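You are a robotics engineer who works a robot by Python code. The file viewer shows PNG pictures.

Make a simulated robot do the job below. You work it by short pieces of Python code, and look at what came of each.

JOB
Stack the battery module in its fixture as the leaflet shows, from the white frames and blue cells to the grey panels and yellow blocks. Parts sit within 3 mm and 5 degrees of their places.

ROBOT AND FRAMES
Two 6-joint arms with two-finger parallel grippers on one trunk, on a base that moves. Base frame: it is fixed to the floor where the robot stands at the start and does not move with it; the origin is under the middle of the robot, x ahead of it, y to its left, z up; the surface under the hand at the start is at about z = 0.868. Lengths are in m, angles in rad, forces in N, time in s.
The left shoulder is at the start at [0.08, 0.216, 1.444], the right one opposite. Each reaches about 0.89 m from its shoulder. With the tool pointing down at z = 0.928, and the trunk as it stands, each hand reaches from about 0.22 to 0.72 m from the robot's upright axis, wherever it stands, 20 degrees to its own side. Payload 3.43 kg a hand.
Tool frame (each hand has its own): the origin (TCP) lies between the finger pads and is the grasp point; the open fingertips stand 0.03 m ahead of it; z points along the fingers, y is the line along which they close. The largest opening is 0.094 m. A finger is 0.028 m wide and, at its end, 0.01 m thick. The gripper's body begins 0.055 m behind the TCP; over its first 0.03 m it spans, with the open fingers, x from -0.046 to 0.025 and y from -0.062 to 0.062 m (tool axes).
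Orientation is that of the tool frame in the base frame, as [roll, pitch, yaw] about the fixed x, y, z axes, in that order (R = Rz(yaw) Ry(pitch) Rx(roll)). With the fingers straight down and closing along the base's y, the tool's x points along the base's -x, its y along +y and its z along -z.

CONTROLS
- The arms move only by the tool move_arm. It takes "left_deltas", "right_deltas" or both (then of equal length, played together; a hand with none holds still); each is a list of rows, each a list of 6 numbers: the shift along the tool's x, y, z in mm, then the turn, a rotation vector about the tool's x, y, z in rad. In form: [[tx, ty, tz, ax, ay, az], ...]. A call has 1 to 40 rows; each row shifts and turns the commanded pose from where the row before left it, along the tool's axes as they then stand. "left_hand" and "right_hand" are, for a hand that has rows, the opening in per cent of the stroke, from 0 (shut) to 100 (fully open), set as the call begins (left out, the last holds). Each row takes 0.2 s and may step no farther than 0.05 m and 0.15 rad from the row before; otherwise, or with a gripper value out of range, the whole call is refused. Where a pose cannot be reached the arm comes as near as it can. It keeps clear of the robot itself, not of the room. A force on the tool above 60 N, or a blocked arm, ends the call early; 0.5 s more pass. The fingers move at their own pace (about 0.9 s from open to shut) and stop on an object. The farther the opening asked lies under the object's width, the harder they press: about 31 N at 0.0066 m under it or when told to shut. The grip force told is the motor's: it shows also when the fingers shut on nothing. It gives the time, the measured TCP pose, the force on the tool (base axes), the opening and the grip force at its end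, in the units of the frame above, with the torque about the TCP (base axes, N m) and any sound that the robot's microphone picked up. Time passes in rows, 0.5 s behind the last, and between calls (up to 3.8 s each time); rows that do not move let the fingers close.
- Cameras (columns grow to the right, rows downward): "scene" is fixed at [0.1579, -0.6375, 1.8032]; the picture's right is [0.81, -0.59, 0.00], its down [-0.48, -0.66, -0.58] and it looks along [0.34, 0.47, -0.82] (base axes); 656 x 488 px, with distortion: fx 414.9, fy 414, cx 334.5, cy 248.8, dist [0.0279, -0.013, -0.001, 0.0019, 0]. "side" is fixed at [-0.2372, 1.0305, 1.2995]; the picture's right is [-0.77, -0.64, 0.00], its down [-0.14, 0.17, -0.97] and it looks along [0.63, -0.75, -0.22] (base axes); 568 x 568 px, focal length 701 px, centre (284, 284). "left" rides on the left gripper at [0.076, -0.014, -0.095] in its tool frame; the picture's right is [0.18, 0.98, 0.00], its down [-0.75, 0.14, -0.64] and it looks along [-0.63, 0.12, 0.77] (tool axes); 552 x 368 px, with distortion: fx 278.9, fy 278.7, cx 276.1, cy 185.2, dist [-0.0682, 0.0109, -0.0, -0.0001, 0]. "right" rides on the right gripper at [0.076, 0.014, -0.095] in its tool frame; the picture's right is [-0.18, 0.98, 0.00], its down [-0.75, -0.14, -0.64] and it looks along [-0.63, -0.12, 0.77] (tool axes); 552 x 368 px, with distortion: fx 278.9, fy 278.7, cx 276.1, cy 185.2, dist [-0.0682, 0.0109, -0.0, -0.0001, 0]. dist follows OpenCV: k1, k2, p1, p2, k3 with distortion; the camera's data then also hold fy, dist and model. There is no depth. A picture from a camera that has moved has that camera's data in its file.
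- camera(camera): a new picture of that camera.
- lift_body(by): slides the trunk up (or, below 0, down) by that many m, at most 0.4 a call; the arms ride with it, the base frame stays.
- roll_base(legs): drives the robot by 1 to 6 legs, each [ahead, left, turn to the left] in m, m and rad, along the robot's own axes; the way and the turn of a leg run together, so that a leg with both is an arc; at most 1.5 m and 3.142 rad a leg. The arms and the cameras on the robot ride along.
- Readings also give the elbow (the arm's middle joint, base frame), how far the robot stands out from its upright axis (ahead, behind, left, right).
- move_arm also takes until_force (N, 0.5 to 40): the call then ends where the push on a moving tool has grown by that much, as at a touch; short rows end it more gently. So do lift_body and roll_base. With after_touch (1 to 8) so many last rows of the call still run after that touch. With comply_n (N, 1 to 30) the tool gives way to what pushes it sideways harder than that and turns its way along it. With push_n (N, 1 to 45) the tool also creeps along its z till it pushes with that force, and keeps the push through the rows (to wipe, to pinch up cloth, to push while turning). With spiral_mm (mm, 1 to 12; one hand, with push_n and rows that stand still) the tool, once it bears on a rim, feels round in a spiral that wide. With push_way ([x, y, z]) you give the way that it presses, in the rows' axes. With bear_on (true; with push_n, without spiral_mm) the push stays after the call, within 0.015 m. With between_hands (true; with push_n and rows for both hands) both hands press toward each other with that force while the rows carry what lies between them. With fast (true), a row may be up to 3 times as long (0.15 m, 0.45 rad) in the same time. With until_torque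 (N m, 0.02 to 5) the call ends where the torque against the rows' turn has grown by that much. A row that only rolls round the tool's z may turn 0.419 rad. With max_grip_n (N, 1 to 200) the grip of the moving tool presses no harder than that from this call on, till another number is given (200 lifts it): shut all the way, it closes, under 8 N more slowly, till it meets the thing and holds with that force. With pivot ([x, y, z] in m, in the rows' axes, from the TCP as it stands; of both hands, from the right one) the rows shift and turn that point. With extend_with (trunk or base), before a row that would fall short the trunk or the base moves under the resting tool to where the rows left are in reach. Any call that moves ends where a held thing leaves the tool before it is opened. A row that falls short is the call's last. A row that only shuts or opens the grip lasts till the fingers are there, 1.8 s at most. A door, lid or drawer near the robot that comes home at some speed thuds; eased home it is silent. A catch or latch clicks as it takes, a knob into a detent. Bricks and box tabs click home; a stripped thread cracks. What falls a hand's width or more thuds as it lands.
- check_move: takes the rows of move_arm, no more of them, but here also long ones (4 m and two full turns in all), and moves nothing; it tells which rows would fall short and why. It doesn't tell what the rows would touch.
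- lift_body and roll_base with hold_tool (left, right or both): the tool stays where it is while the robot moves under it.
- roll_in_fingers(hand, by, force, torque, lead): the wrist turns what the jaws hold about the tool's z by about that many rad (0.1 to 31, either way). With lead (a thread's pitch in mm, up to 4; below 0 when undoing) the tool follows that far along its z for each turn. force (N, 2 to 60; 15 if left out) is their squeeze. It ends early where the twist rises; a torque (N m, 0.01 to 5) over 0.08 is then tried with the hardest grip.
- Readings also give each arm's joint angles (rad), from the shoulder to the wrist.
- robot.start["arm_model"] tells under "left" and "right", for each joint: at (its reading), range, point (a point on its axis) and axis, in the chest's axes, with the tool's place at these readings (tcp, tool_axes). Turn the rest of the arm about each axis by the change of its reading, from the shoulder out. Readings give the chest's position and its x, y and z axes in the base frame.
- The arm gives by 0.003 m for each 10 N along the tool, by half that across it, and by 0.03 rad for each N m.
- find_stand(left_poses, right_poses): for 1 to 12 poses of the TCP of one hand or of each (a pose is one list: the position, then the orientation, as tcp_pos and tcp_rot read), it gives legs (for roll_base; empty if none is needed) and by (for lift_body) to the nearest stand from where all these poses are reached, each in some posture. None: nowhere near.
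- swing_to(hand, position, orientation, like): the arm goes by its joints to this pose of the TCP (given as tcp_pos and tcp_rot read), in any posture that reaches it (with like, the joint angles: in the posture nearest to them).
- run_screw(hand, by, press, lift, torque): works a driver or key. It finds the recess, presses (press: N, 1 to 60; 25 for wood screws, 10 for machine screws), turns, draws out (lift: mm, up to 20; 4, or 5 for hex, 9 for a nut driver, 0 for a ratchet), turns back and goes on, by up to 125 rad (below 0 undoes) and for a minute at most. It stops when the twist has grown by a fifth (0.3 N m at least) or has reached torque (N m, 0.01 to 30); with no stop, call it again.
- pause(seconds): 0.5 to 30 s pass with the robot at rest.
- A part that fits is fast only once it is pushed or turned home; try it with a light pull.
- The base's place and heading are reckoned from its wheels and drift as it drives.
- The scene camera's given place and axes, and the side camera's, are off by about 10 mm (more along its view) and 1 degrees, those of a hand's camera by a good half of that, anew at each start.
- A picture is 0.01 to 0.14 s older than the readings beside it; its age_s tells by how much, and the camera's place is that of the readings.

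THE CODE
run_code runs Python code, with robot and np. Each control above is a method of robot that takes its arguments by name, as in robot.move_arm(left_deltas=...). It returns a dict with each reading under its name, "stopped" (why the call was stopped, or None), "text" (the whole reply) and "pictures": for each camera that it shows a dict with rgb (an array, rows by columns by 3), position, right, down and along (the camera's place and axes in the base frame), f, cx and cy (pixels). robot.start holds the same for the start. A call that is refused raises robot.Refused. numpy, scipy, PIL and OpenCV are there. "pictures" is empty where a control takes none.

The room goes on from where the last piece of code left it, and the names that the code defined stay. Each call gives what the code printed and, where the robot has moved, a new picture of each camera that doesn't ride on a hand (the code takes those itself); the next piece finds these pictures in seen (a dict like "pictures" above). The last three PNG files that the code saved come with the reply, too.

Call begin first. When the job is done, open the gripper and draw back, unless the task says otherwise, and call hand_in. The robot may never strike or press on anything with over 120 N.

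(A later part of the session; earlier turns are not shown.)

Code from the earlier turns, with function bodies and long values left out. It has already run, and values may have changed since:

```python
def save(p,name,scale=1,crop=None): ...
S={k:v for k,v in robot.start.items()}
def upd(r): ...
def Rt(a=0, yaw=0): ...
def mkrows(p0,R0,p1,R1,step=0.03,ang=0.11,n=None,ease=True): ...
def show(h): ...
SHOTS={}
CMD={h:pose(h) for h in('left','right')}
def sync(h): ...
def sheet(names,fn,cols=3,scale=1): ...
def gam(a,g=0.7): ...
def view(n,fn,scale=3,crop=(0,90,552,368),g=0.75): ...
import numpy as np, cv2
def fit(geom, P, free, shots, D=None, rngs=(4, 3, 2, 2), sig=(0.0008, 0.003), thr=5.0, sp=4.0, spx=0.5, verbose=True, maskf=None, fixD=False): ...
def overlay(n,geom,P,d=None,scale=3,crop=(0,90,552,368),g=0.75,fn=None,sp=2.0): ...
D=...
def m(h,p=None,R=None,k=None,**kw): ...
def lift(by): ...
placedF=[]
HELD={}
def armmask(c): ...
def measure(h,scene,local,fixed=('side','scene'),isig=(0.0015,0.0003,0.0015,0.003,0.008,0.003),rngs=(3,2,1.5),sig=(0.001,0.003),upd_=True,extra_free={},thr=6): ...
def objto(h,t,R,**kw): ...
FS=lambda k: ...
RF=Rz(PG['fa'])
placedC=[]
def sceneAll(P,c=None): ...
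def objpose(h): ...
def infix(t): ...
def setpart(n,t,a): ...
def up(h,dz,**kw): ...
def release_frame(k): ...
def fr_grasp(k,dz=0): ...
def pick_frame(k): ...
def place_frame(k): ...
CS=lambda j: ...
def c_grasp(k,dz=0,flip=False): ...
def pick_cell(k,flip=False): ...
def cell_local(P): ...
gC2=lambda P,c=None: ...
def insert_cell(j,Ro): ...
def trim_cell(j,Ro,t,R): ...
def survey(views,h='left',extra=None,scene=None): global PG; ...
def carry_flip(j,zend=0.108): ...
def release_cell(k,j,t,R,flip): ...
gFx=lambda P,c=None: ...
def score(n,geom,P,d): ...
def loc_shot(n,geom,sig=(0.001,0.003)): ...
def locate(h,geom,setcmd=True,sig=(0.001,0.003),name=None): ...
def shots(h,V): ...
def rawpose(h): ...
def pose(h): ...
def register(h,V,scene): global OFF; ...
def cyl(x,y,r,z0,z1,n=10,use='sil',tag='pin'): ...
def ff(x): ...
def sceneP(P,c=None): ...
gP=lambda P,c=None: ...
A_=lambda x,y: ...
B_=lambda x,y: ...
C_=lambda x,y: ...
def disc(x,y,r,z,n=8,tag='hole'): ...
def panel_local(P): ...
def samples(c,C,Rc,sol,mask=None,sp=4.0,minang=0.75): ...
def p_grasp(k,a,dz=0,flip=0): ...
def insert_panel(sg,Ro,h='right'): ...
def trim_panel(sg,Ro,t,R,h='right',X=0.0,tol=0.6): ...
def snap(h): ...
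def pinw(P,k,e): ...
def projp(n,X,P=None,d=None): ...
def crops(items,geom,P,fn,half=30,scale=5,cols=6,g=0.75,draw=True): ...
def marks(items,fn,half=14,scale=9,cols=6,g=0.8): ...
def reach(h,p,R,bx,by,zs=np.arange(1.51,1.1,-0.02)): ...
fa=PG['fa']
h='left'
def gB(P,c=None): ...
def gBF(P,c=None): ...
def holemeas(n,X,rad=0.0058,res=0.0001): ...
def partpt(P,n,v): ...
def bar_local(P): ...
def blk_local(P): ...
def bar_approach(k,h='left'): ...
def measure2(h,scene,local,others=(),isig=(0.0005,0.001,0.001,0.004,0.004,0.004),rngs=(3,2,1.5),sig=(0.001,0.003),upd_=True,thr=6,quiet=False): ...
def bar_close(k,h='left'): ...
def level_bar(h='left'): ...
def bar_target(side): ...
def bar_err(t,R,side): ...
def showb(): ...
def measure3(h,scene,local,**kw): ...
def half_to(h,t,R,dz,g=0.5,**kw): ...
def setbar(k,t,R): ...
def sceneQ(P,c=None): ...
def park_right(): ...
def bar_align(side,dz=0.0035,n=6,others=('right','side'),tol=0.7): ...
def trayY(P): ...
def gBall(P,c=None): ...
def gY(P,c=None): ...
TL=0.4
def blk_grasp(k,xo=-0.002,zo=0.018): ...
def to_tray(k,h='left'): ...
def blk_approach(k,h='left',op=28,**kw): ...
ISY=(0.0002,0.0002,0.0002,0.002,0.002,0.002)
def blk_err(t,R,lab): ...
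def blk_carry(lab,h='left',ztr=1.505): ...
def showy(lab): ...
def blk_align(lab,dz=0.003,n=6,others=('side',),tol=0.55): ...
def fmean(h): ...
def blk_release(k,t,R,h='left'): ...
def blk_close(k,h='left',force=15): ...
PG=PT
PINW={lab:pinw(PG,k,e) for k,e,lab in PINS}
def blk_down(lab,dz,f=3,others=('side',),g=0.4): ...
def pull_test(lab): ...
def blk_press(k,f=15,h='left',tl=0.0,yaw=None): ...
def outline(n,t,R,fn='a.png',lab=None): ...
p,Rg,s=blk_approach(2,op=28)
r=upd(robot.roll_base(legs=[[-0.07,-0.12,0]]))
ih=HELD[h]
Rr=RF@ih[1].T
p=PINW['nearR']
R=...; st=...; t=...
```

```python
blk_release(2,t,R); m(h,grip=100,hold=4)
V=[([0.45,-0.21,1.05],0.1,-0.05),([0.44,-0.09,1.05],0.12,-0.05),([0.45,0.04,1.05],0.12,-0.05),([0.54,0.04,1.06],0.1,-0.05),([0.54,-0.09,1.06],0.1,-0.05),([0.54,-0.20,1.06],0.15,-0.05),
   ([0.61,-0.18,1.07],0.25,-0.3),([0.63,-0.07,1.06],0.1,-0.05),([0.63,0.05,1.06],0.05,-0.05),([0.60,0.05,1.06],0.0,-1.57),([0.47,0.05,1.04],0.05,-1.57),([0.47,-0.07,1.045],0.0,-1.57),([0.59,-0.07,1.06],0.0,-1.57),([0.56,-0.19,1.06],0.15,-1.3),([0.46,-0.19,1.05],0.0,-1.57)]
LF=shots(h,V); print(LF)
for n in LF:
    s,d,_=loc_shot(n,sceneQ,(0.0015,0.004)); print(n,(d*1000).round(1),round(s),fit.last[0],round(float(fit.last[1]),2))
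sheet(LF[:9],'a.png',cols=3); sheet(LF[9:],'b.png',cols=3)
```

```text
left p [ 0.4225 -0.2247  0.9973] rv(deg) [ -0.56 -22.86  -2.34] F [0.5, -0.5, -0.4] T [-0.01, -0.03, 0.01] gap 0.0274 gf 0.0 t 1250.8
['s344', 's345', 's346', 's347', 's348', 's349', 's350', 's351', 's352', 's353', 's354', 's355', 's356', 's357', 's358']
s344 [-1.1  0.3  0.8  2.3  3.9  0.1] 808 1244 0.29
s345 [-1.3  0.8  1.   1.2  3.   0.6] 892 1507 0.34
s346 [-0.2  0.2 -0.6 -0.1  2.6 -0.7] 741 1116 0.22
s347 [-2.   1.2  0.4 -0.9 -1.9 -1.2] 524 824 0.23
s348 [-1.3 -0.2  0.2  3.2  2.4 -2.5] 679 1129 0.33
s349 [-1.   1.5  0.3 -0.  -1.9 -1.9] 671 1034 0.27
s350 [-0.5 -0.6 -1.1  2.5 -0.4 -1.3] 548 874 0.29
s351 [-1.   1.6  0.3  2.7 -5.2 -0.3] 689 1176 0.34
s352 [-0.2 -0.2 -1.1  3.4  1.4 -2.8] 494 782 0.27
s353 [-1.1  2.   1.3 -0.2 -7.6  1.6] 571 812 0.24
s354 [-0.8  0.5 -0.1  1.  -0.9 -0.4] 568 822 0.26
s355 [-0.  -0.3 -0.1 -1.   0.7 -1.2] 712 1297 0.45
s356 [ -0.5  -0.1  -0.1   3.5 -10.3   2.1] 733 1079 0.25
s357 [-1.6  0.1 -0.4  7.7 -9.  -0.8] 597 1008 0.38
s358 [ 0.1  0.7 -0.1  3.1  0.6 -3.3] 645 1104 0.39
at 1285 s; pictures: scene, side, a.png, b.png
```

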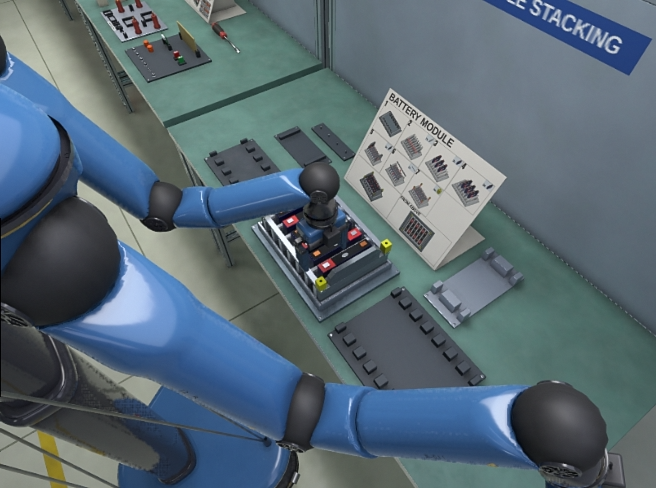

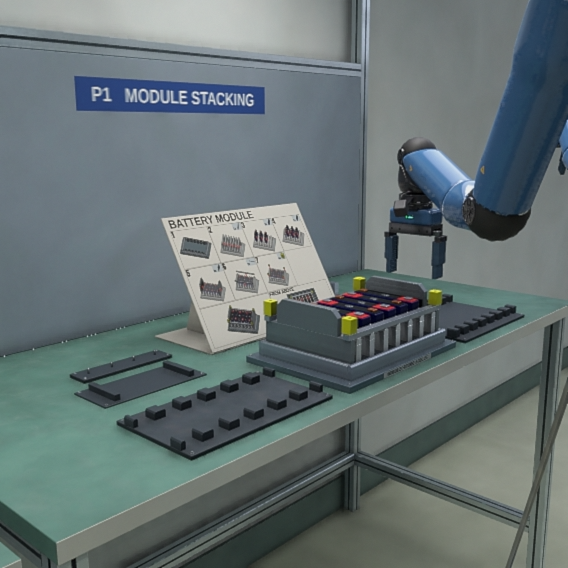

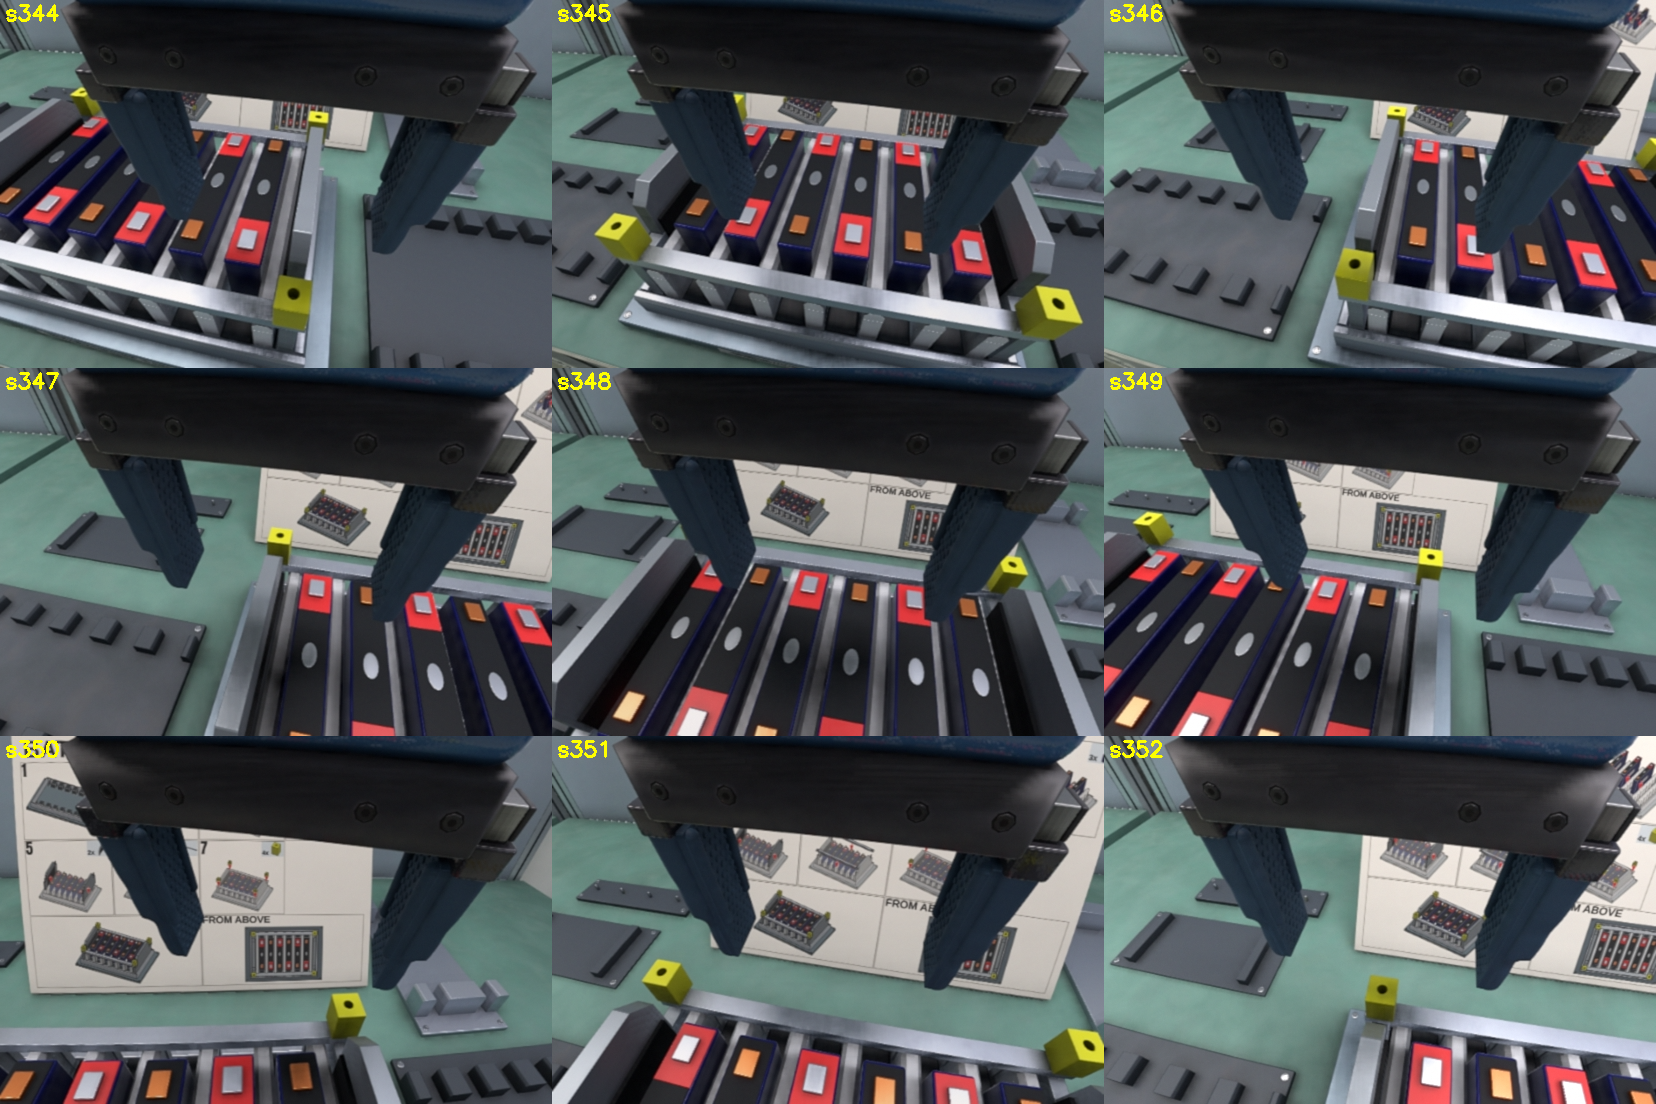

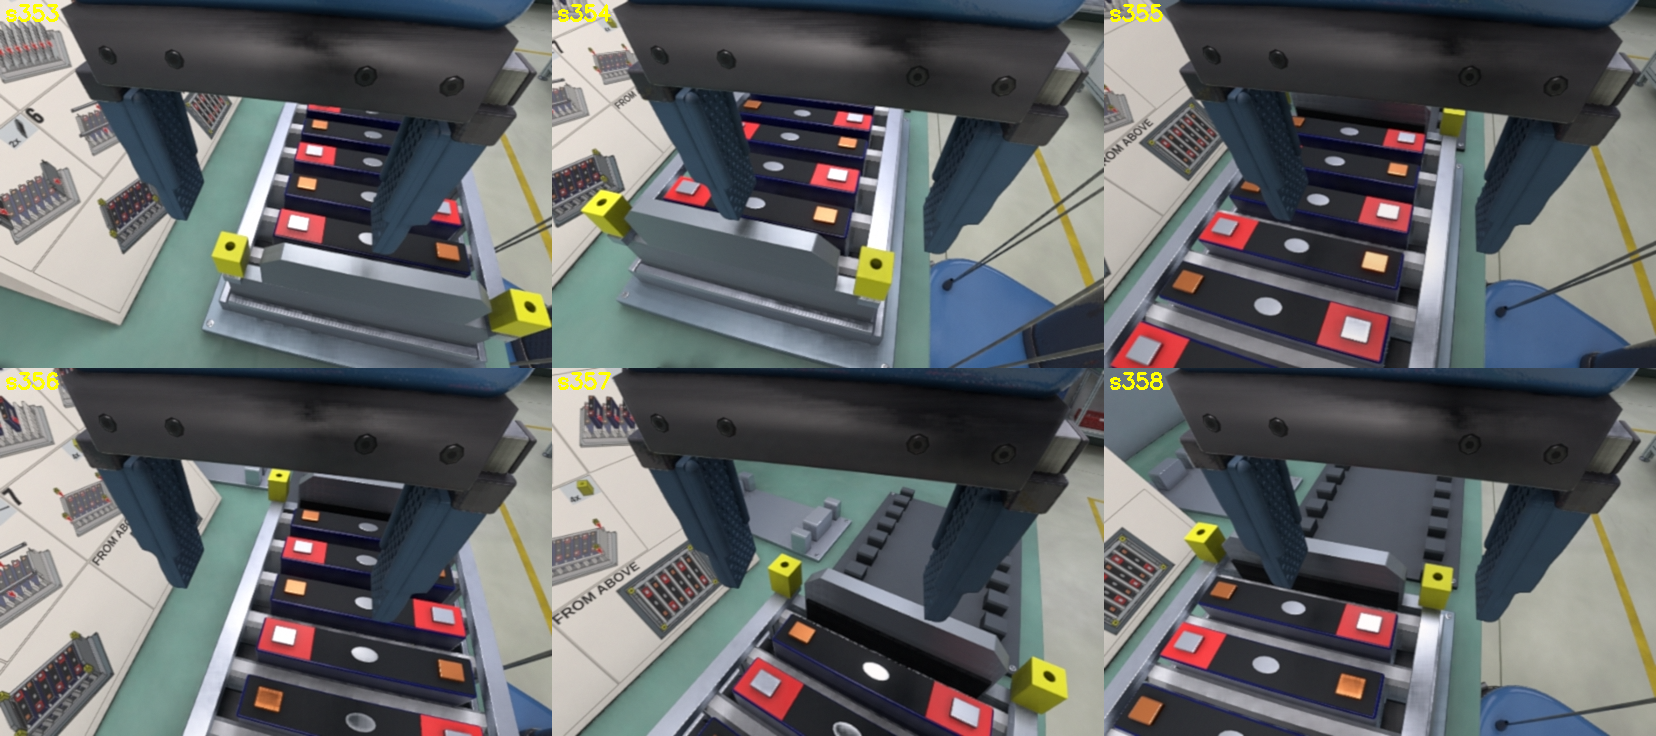

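```python
names=[f'F{k}' for k in placedF]+[f'C{k}' for k in placedC]+['P0','P1','B0','B1']+[f'Y{k}' for k in range(4)]
fr={}
for pn in names:
    fr.update({pn+'x':0.0015,pn+'y':0.0015,pn+'z':0.001,pn+'a':0.03 if pn[0]=='Y' else 0.005})
    if pn[0] in 'YP': PG.setdefault(pn+'r',0.); PG.setdefault(pn+'p',0.); fr.update({pn+'r':0.02 if pn[0]=='Y' else 0.005,pn+'p':0.02 if pn[0]=='Y' else 0.003})
PT,DD=fit(sceneQ,PG,fr,LF,dict(D),rngs=(3,2,1.5),sig=(0.0012,0.004),verbose=False,sp=4); D.update(DD); print(fit.last)
for pn in names:
    e=infix(np.array([PT[pn+a] for a in 'xyz'])); k=pn[0]
    nom={'F':lambda:[0,round(e[1]/41.52)*41.52,0],'C':lambda:[0,(round(e[1]/41.52-0.5)+0.5)*41.52,0],'P':lambda:[0,np.sign(e[1])*141.7,0],'B':lambda:[np.sign(e[0])*95.8,0,69.5],'Y':lambda:[np.sign(e[0])*95.8,np.sign(e[1])*141.7,79.5]}[k]()
    print(pn,np.round(nom,1),'off',(e-nom).round(1),'yaw',round(np.degrees(PT[pn+'a']-PT['fa']),2),'tilt',np.degrees([PT.get(pn+'r',0),PT.get(pn+'p',0)]).round(2))
overlay('s345',sceneQ,PT,D['s345'],fn='a.png'); view('s350','b.png',8,(225,170,345,260))
```

```text
(16036, np.float64(0.2350907350236005))
F0 [  0.  124.6   0. ] off [-0.5  0.1  0.4] yaw -0.15 tilt [0. 0.]
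F1 [ 0. 83.  0.] off [0.4 0.4 0.1] yaw -0.09 tilt [0. 0.]
F2 [ 0.  41.5  0. ] off [-0.4 -0.  -2.8] yaw -0.0 tilt [0. 0.]
F3 [0. 0. 0.] off [0.3 0.3 0.1] yaw -0.04 tilt [0. 0.]
F4 [  0.  -41.5   0. ] off [-0.2  1.3 -4.1] yaw -0.03 tilt [0. 0.]
F5 [  0. -83.   0.] off [ 0.7 -0.4 -2.7] yaw 0.19 tilt [0. 0.]
F6 [   0.  -124.6    0. ] off [-0.4 -0.1  0.8] yaw 0.12 tilt [0. 0.]
C5 [  0.  -62.3   0. ] off [ 0.2 -0.5 -0.5] yaw 0.16 tilt [0. 0.]
C4 [ 0.  20.8  0. ] off [-1.1  0.  -0.1] yaw 0.03 tilt [0. 0.]
C3 [  0.  103.8   0. ] off [-0.6  0.5  0. ] yaw -0.26 tilt [0. 0.]
C2 [   0.  -103.8    0. ] off [-0.3 -0.5 -0. ] yaw 180.36 tilt [0. 0.]
C1 [  0.  -20.8   0. ] off [-1.1  0.8 -0.2] yaw 179.99 tilt [0. 0.]
C0 [ 0.  62.3  0. ] off [-0.5  0.8 -0.2] yaw 180.08 tilt [0. 0.]
P0 [  0.  141.7   0. ] off [ 0.8 -0.1  0.2] yaw 0.05 tilt [ 0.01 -0.1 ]
P1 [   0.  -141.7    0. ] off [ 0.2 -0.5  0.1] yaw 180.03 tilt [0.06 0.12]
B0 [-95.8   0.   69.5] off [-0.7 -0.5  0.2] yaw -0.14 tilt [0. 0.]
B1 [95.8  0.  69.5] off [-0.1 -0.3  0.1] yaw -0.11 tilt [0. 0.]
Y0 [-95.8 141.7  79.5] off [ 0.7 -0.2  1.5] yaw -0.36 tilt [-0.09 -0.14]
Y1 [ 95.8 141.7  79.5] off [0.8 0.  1.7] yaw 0.62 tilt [ 0.19 -0.28]
Y2 [ -95.8 -141.7   79.5] off [ 0.1 -0.8  1.2] yaw -0.02 tilt [-0.32 -0.17]
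Y3 [  95.8 -141.7   79.5] off [ 0.3 -0.7  1.5] yaw 0.31 tilt [-0.23 -0.39]
at 1285 s; pictures: a.png, b.png
```

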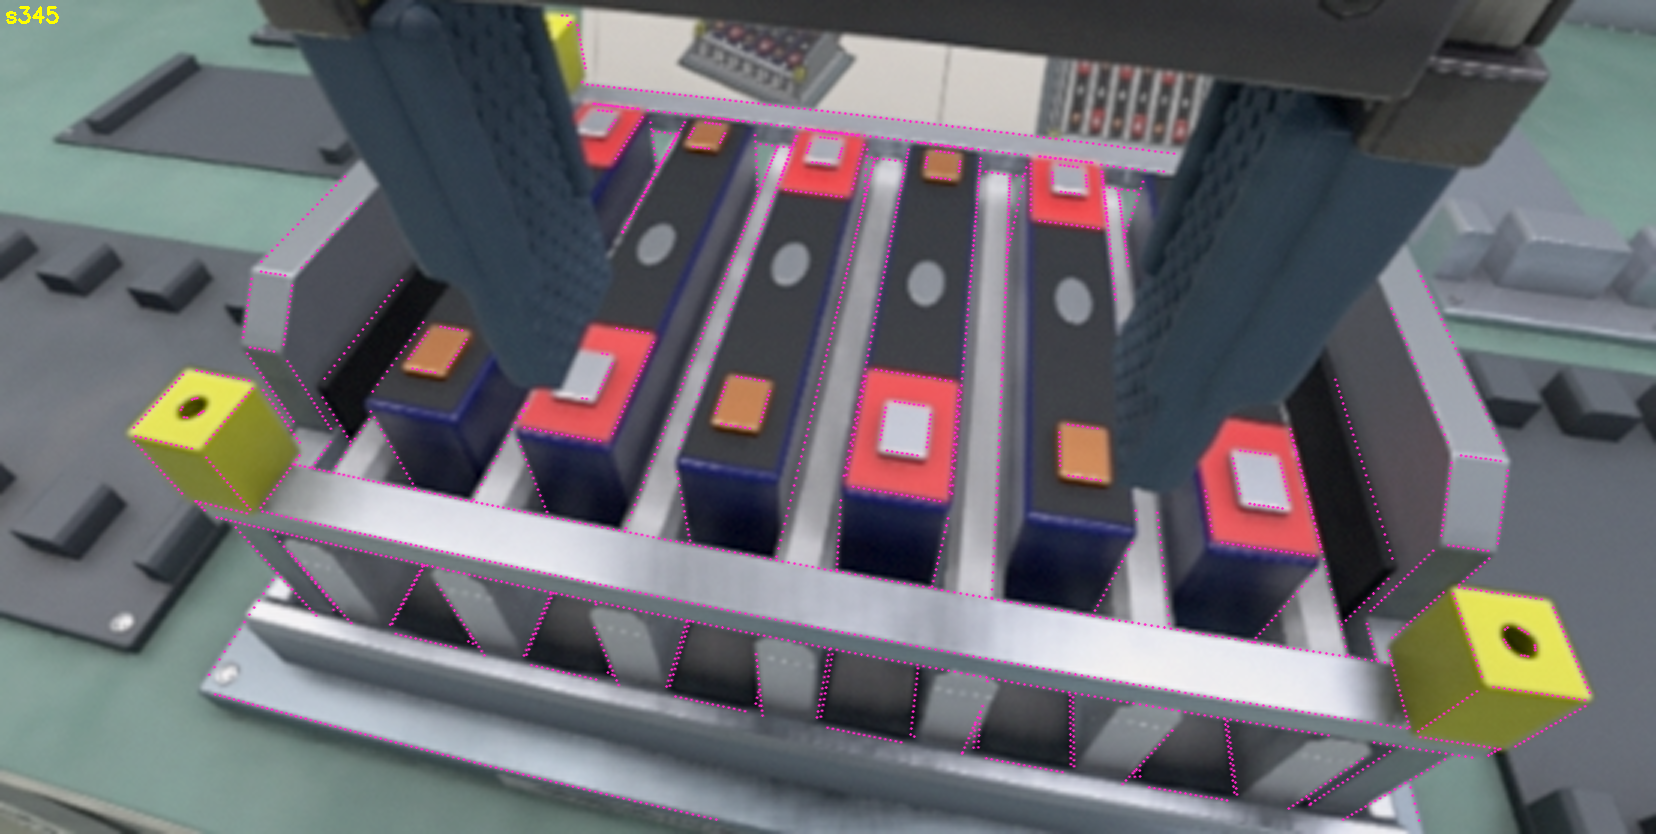

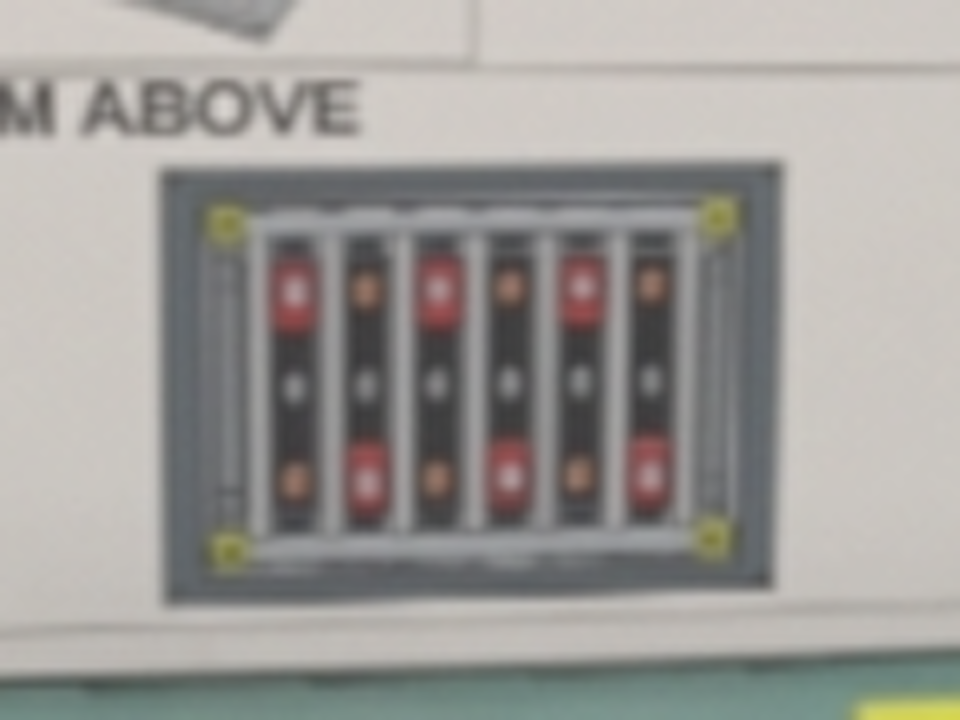

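```python
for pn in names:
    if pn[0] in 'YPB':
        for a in 'xyza': PG[pn+a]=PT[pn+a]
def cam(h,name=None):
    r=robot.camera(camera=h); c=r['pictures'][h]
    for l in r['text'].split('\n'):
        if 'heard' in l: print('  >> (cam)',l)
    if h in('left','right'): c['tcp'],c['R']=pose(h); c['cmd']=CMD[h]; c['gap']=S[h+'_finger_gap']; c['q']=S[h+'_joint angles']; c['base']=S['robot x, y, heading']
    c['name']=h
    if name: SHOTS[name]=c
    return c
def blk_press(k,f=9,h='left',yaw=None,z=0.06):
    Rv=Rt(0,fa if yaw is None else yaw); top=partpt(PG,f'Y{k}',[0,0,PG['Yh']]); print('block',k,infix(top).round(1))
    m(h,top+[0,0,z],Rv,grip=0,max_grip_n=10); sync(h); _,s0=locate(h,sceneQ,sig=(0.0015,0.004))
    m(h,top+[0,0,0.036],Rv,step=0.006); _,s=locate(h,sceneQ); assert np.abs(CMD[h][0]-top)[:2].max()<0.003
    r=m(h,top+[0,0,0.023],Rv,step=0.002,until_force=f); show(h); _,s=locate(h,sceneQ); print('pressed',((CMD[h][0]-top)*1000).round(1))
    up(h,0.012,step=0.004); m(h,top+[0,0,z],Rv)
m(h,[0.45,-0.21,1.045],Rt(0,-0.6),grip=0,max_grip_n=10)
blk_press(2)
m(h,[0.45,-0.08,1.045],Rt(0.03,fa)); blk_press(0,z=0.055)
m(h,[0.54,0.055,1.045],Rt(0,fa)); blk_press(1)
```

```text
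block 2 [ -95.7 -142.5  107.5]
  s359 loc d [-1.3  1.2  0.8  0.7  1.6 -2.9] vs reading [-1.3  1.2  0.8] n,med,score 950 0.24 613
  s360 loc d [-0.   1.4 -2.1  1.7  3.3  3.7] vs reading [-1.9  1.   1.1] n,med,score 840 0.22 557
STOPPED: stopped in row 7 (left hand): the force on the tool changed by as much as was asked; the commanded pose now lies on the row's line, as far along as the tool got
left p [ 0.431  -0.2255  1.0128] rv(deg) [-0.03  0.   -2.64] F [0.1, 0.6, 0.9] T [-0.04, 0.01, 0.02] gap 0.0 gf 24.0 t 1295.0
  s361 loc d [-1.9  1.5 -0.5  2.6  3.  -1.5] vs reading [-1.9  1.5 -0.5] n,med,score 824 0.21 558
pressed [ 0.5  0.1 30.8]
block 0 [-95.1 141.5 107.8]
  s362 loc d [-1.8  0.5  1.1  0.9 -1.2 -0.1] vs reading [-1.8  0.5  1.1] n,med,score 893 0.25 601
  s363 loc d [ 0.1 -0.4  1.4  3.7 -0.7  1.6] vs reading [0.2 1.2 0.3] n,med,score 775 0.23 512
STOPPED: stopped in row 8 (left hand): the force on the tool changed by as much as was asked; the commanded pose now lies on the row's line, as far along as the tool got
left p [0.4449 0.0589 1.0118] rv(deg) [ 0.03 -0.   -2.35] F [0.2, -0.3, 1.1] T [-0.04, 0.01, 0.0] gap 0.0 gf 24.3 t 1304.8
  s364 loc d [-2.1  0.2  1.   2.6  1.8 -0.7] vs reading [-2.1  0.2  1. ] n,med,score 761 0.23 506
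pressed [ 1.3 -0.4 31. ]
block 1 [ 96.6 141.7 108. ]
  s365 loc d [-0.8  1.1  0.5 -0.6  2.7 -1.7] vs reading [-0.8  1.1  0.5] n,med,score 826 0.26 521
  s366 loc d [-0.7  0.3  0.2 -5.  -0.1 -0.3] vs reading [-0.5  0.8 -0.5] n,med,score 975 0.3 558
STOPPED: stopped in row 8 (left hand): the force on the tool changed by as much as was asked; the commanded pose now lies on the row's line, as far along as the tool got
left p [0.6346 0.0497 1.0117] rv(deg) [ 0.2  -0.29 -2.41] F [0.6, -0.4, 2.7] T [0.02, -0.02, -0.01] gap 0.0 gf 23.9 t 1314.5
  s367 loc d [-0.4  1.3  1.   0.5  3.4 -2. ] vs reading [-0.4  1.3  1. ] n,med,score 977 0.29 569
pressed [ 1.1 -0.6 30.6]
at 1317 s; pictures: scene, side
```

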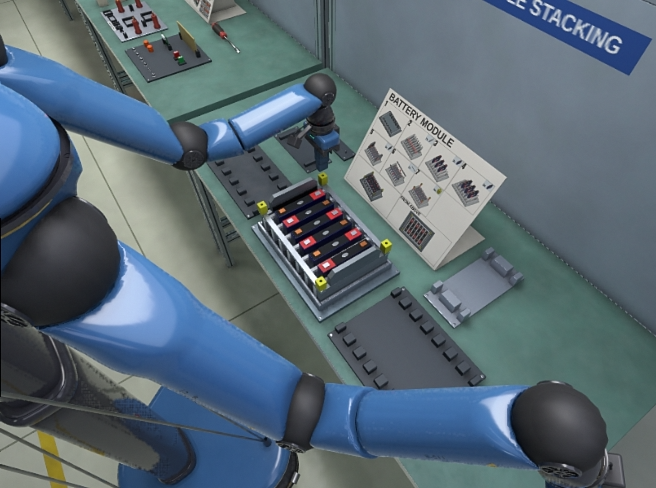

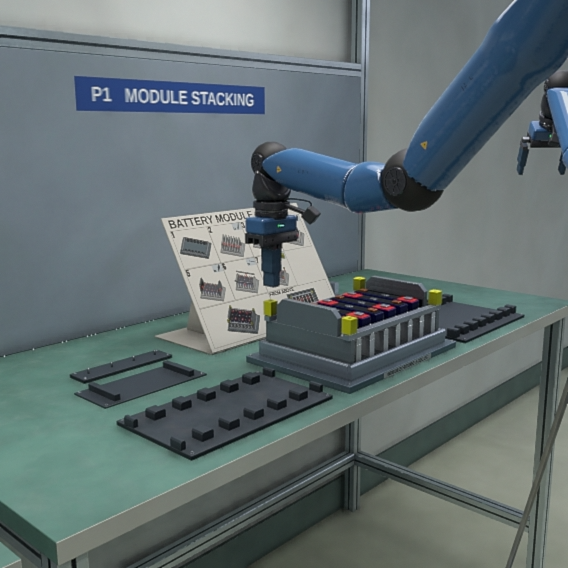

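```python
m('left',[0.60,0.12,1.09],Rt(0.2,0)); m('left',[0.48,0.28,1.18],Rt(0.5,0.2),grip=100,max_grip_n=200)
m('right',[0.52,-0.50,1.15],Rt(0.35,-0.3),grip=0,max_grip_n=10); m('right',[0.60,-0.28,1.07],Rt(0.05,fa))
blk_press(3,h='right')
```

```text
block 3 [  96.1 -142.4  107.9]
  s368 loc d [-0.6 -1.  -0.8  5.5  1.8  2.3] vs reading [-0.6 -1.  -0.8] n,med,score 715 0.24 463
  s369 loc d [ 0.8  1.5 -1.5 -2.5 -2.2 -2.6] vs reading [-1.2  0.2 -0.6] n,med,score 794 0.26 483
STOPPED: stopped in row 7 (right hand): the force on the tool changed by as much as was asked; the commanded pose now lies on the row's line, as far along as the tool got
right p [ 0.6231 -0.2324  1.0124] rv(deg) [-0.26  0.06 -2.58] F [0.8, 0.5, 0.3] T [-0.01, -0.01, 0.01] gap 0.0 gf 23.3 t 1332.5
  s370 loc d [-1.   0.7 -0.2  2.1 -1.5 -1.1] vs reading [-1.   0.7 -0.2] n,med,score 806 0.3 491
pressed [ 1.8  0.6 30.3]
at 1335 s; pictures: scene, side
```

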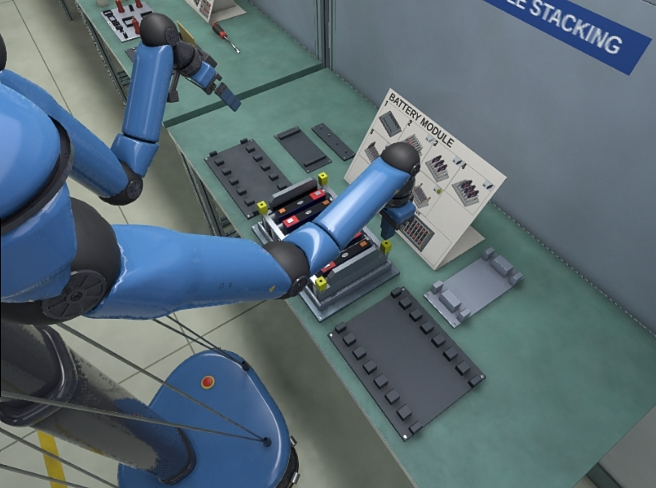

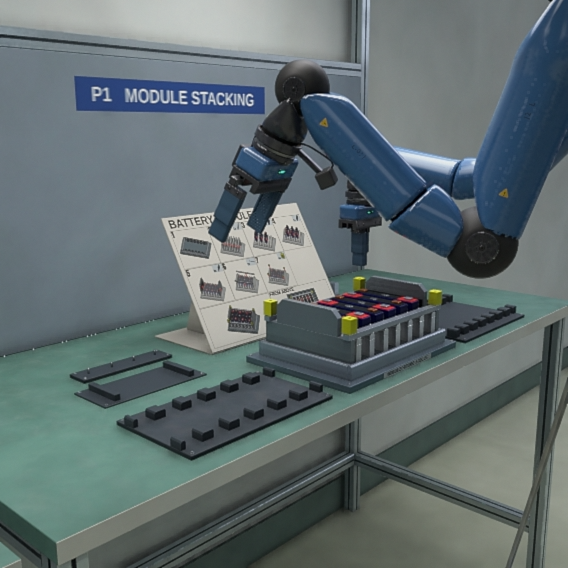

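```python
m('right',[0.55,-0.26,1.08],Rt(0.25,0),grip=100,max_grip_n=200); m('right',[0.40,-0.14,1.06],Rt(0.55,0.2))
L2=shots('right',[([0.37,-0.10,1.02],0.7,0.2),([0.365,-0.10,1.0],0.8,0.2)]); print(L2,S['right_elbow'])
n=L2[-1]; loc_shot(n,sceneQ,(0.002,0.005)); view(n,'a.png'); overlay(n,sceneQ,PG,D[n],fn='b.png');
```

```text
['s371', 's372'] [0.0301, -0.3896, 1.1461]
at 1342 s; pictures: scene, side, a.png, b.png
```

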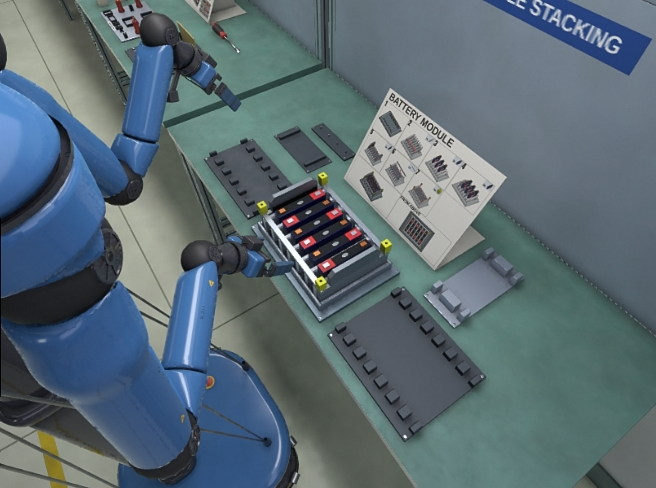

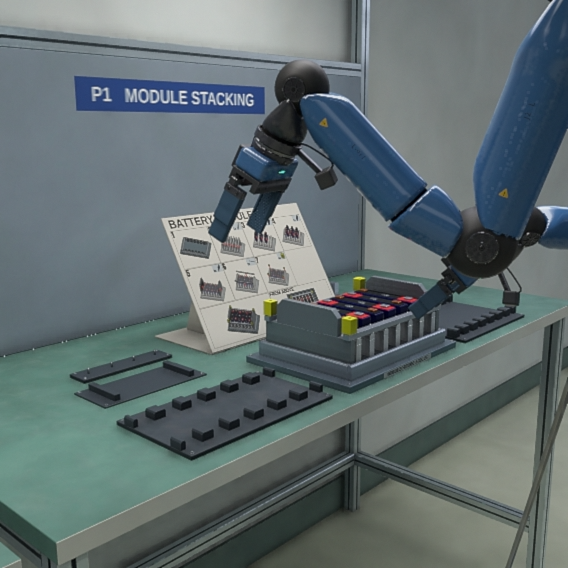

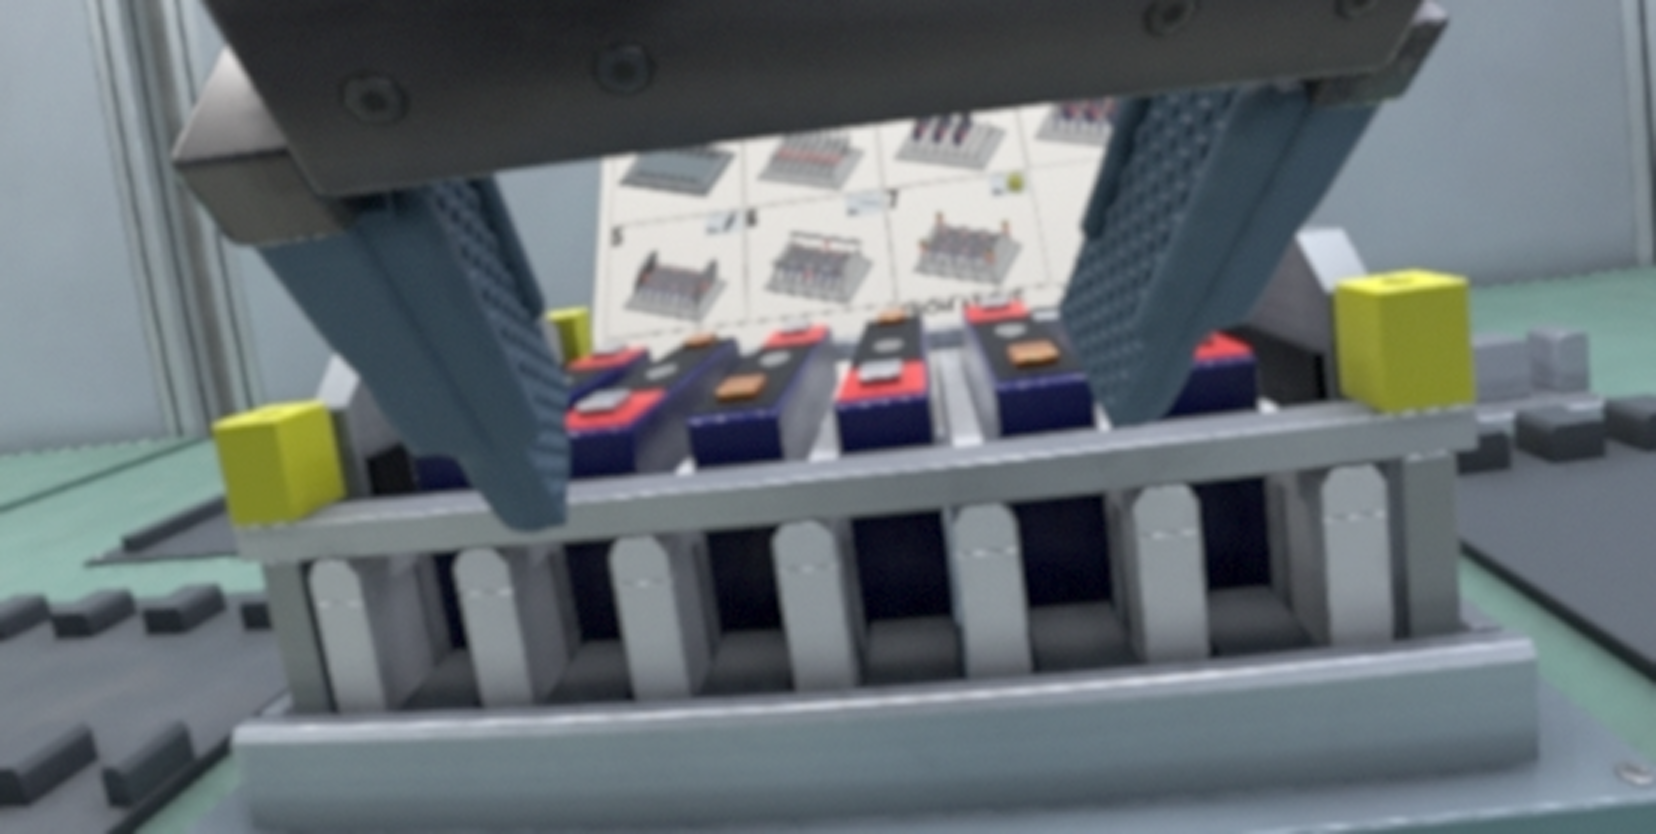

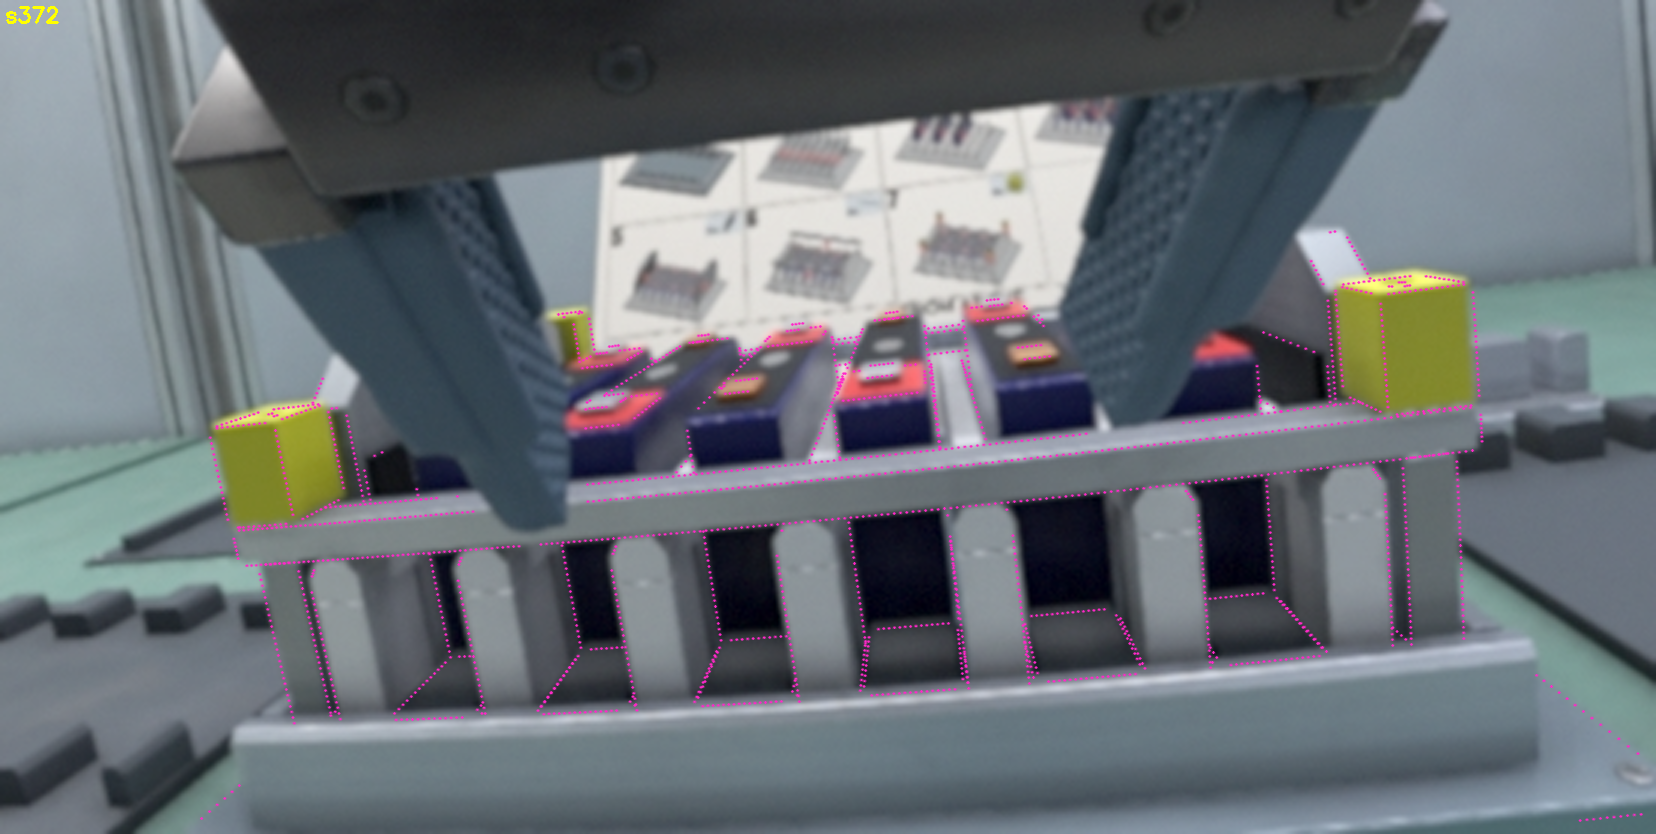

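```python
m('right',[0.37,-0.12,1.08],Rt(0.7,0.2)); m('right',[0.44,-0.45,1.18],Rt(0.5,-0.2)); r=upd(robot.pause(seconds=2.0)); print([l for l in r['text'].split('\n') if 'heard' in l]); show('left'); show('right')
c=robot.camera(camera='side')['pictures']['side']; save(gam(c['rgb'],0.8),'a.png',6,(230,255,470,400))
c=robot.camera(camera='scene')['pictures']['scene']; save(gam(c['rgb'],0.8),'b.png',5,(230,150,470,330))
```

```text
[]
left p [0.4795 0.2817 1.18  ] rv(deg) [  2.76 -28.39  11.  ] F [-0.4, 0.4, 0.3] T [-0.01, -0.01, 0.0] gap 0.0939 gf 0.1 t 1348.3
right p [ 0.4407 -0.451   1.1798] rv(deg) [ -3.03 -28.71 -11.05] F [0.1, -1.0, 0.6] T [0.02, 0.0, -0.04] gap 0.0937 gf 0.0 t 1348.3
at 1348 s; pictures: scene, side, a.png, b.png
```

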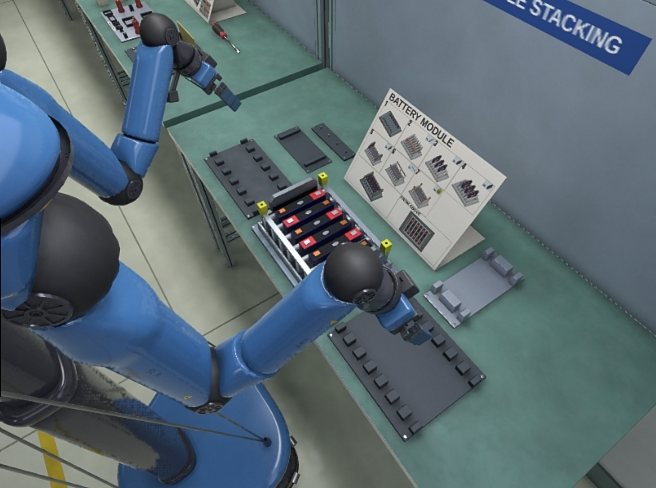

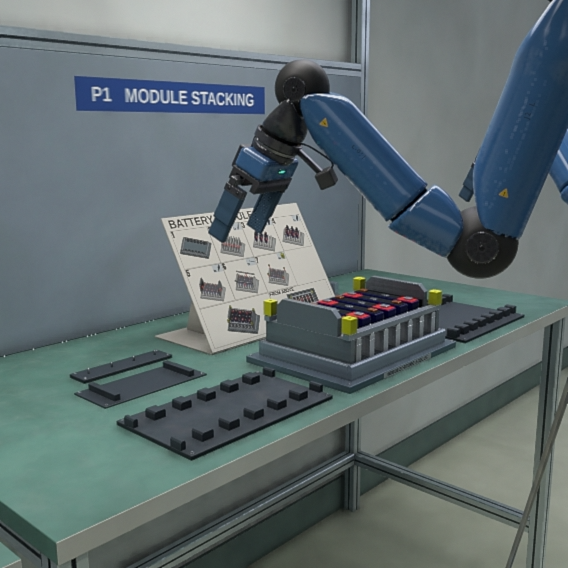

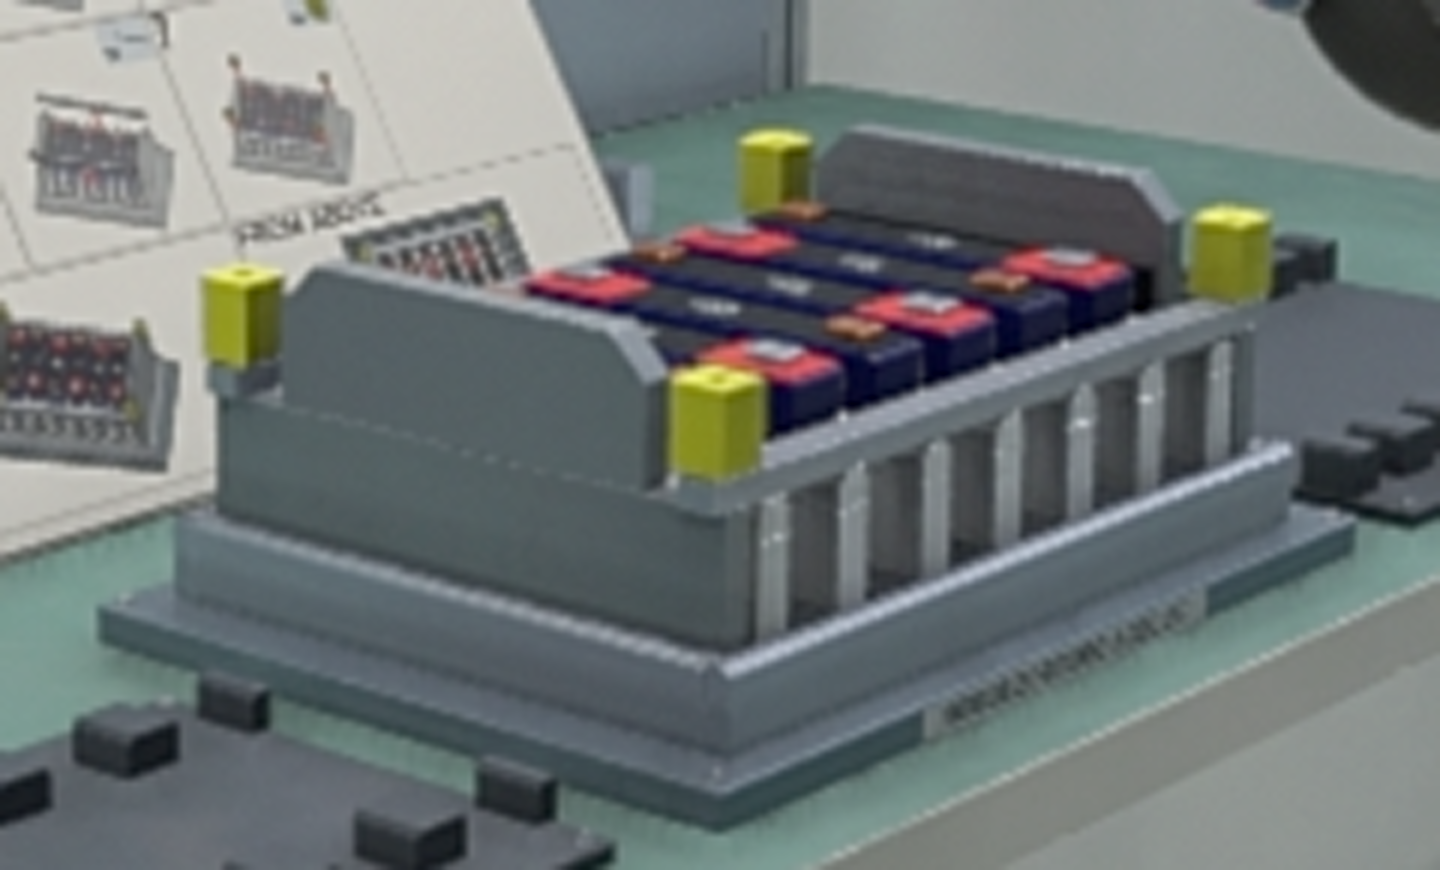

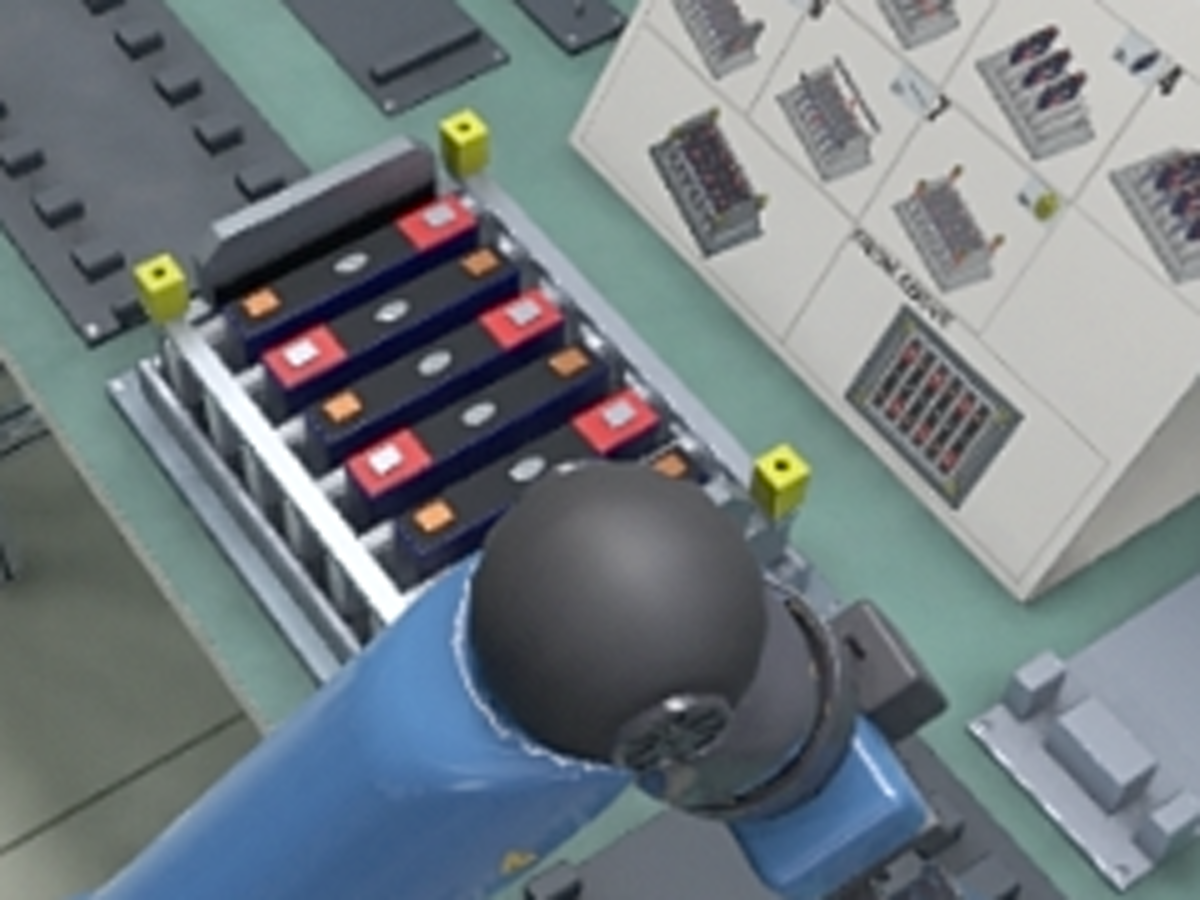

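Request:
hand_in()

```text
Handed in.
```

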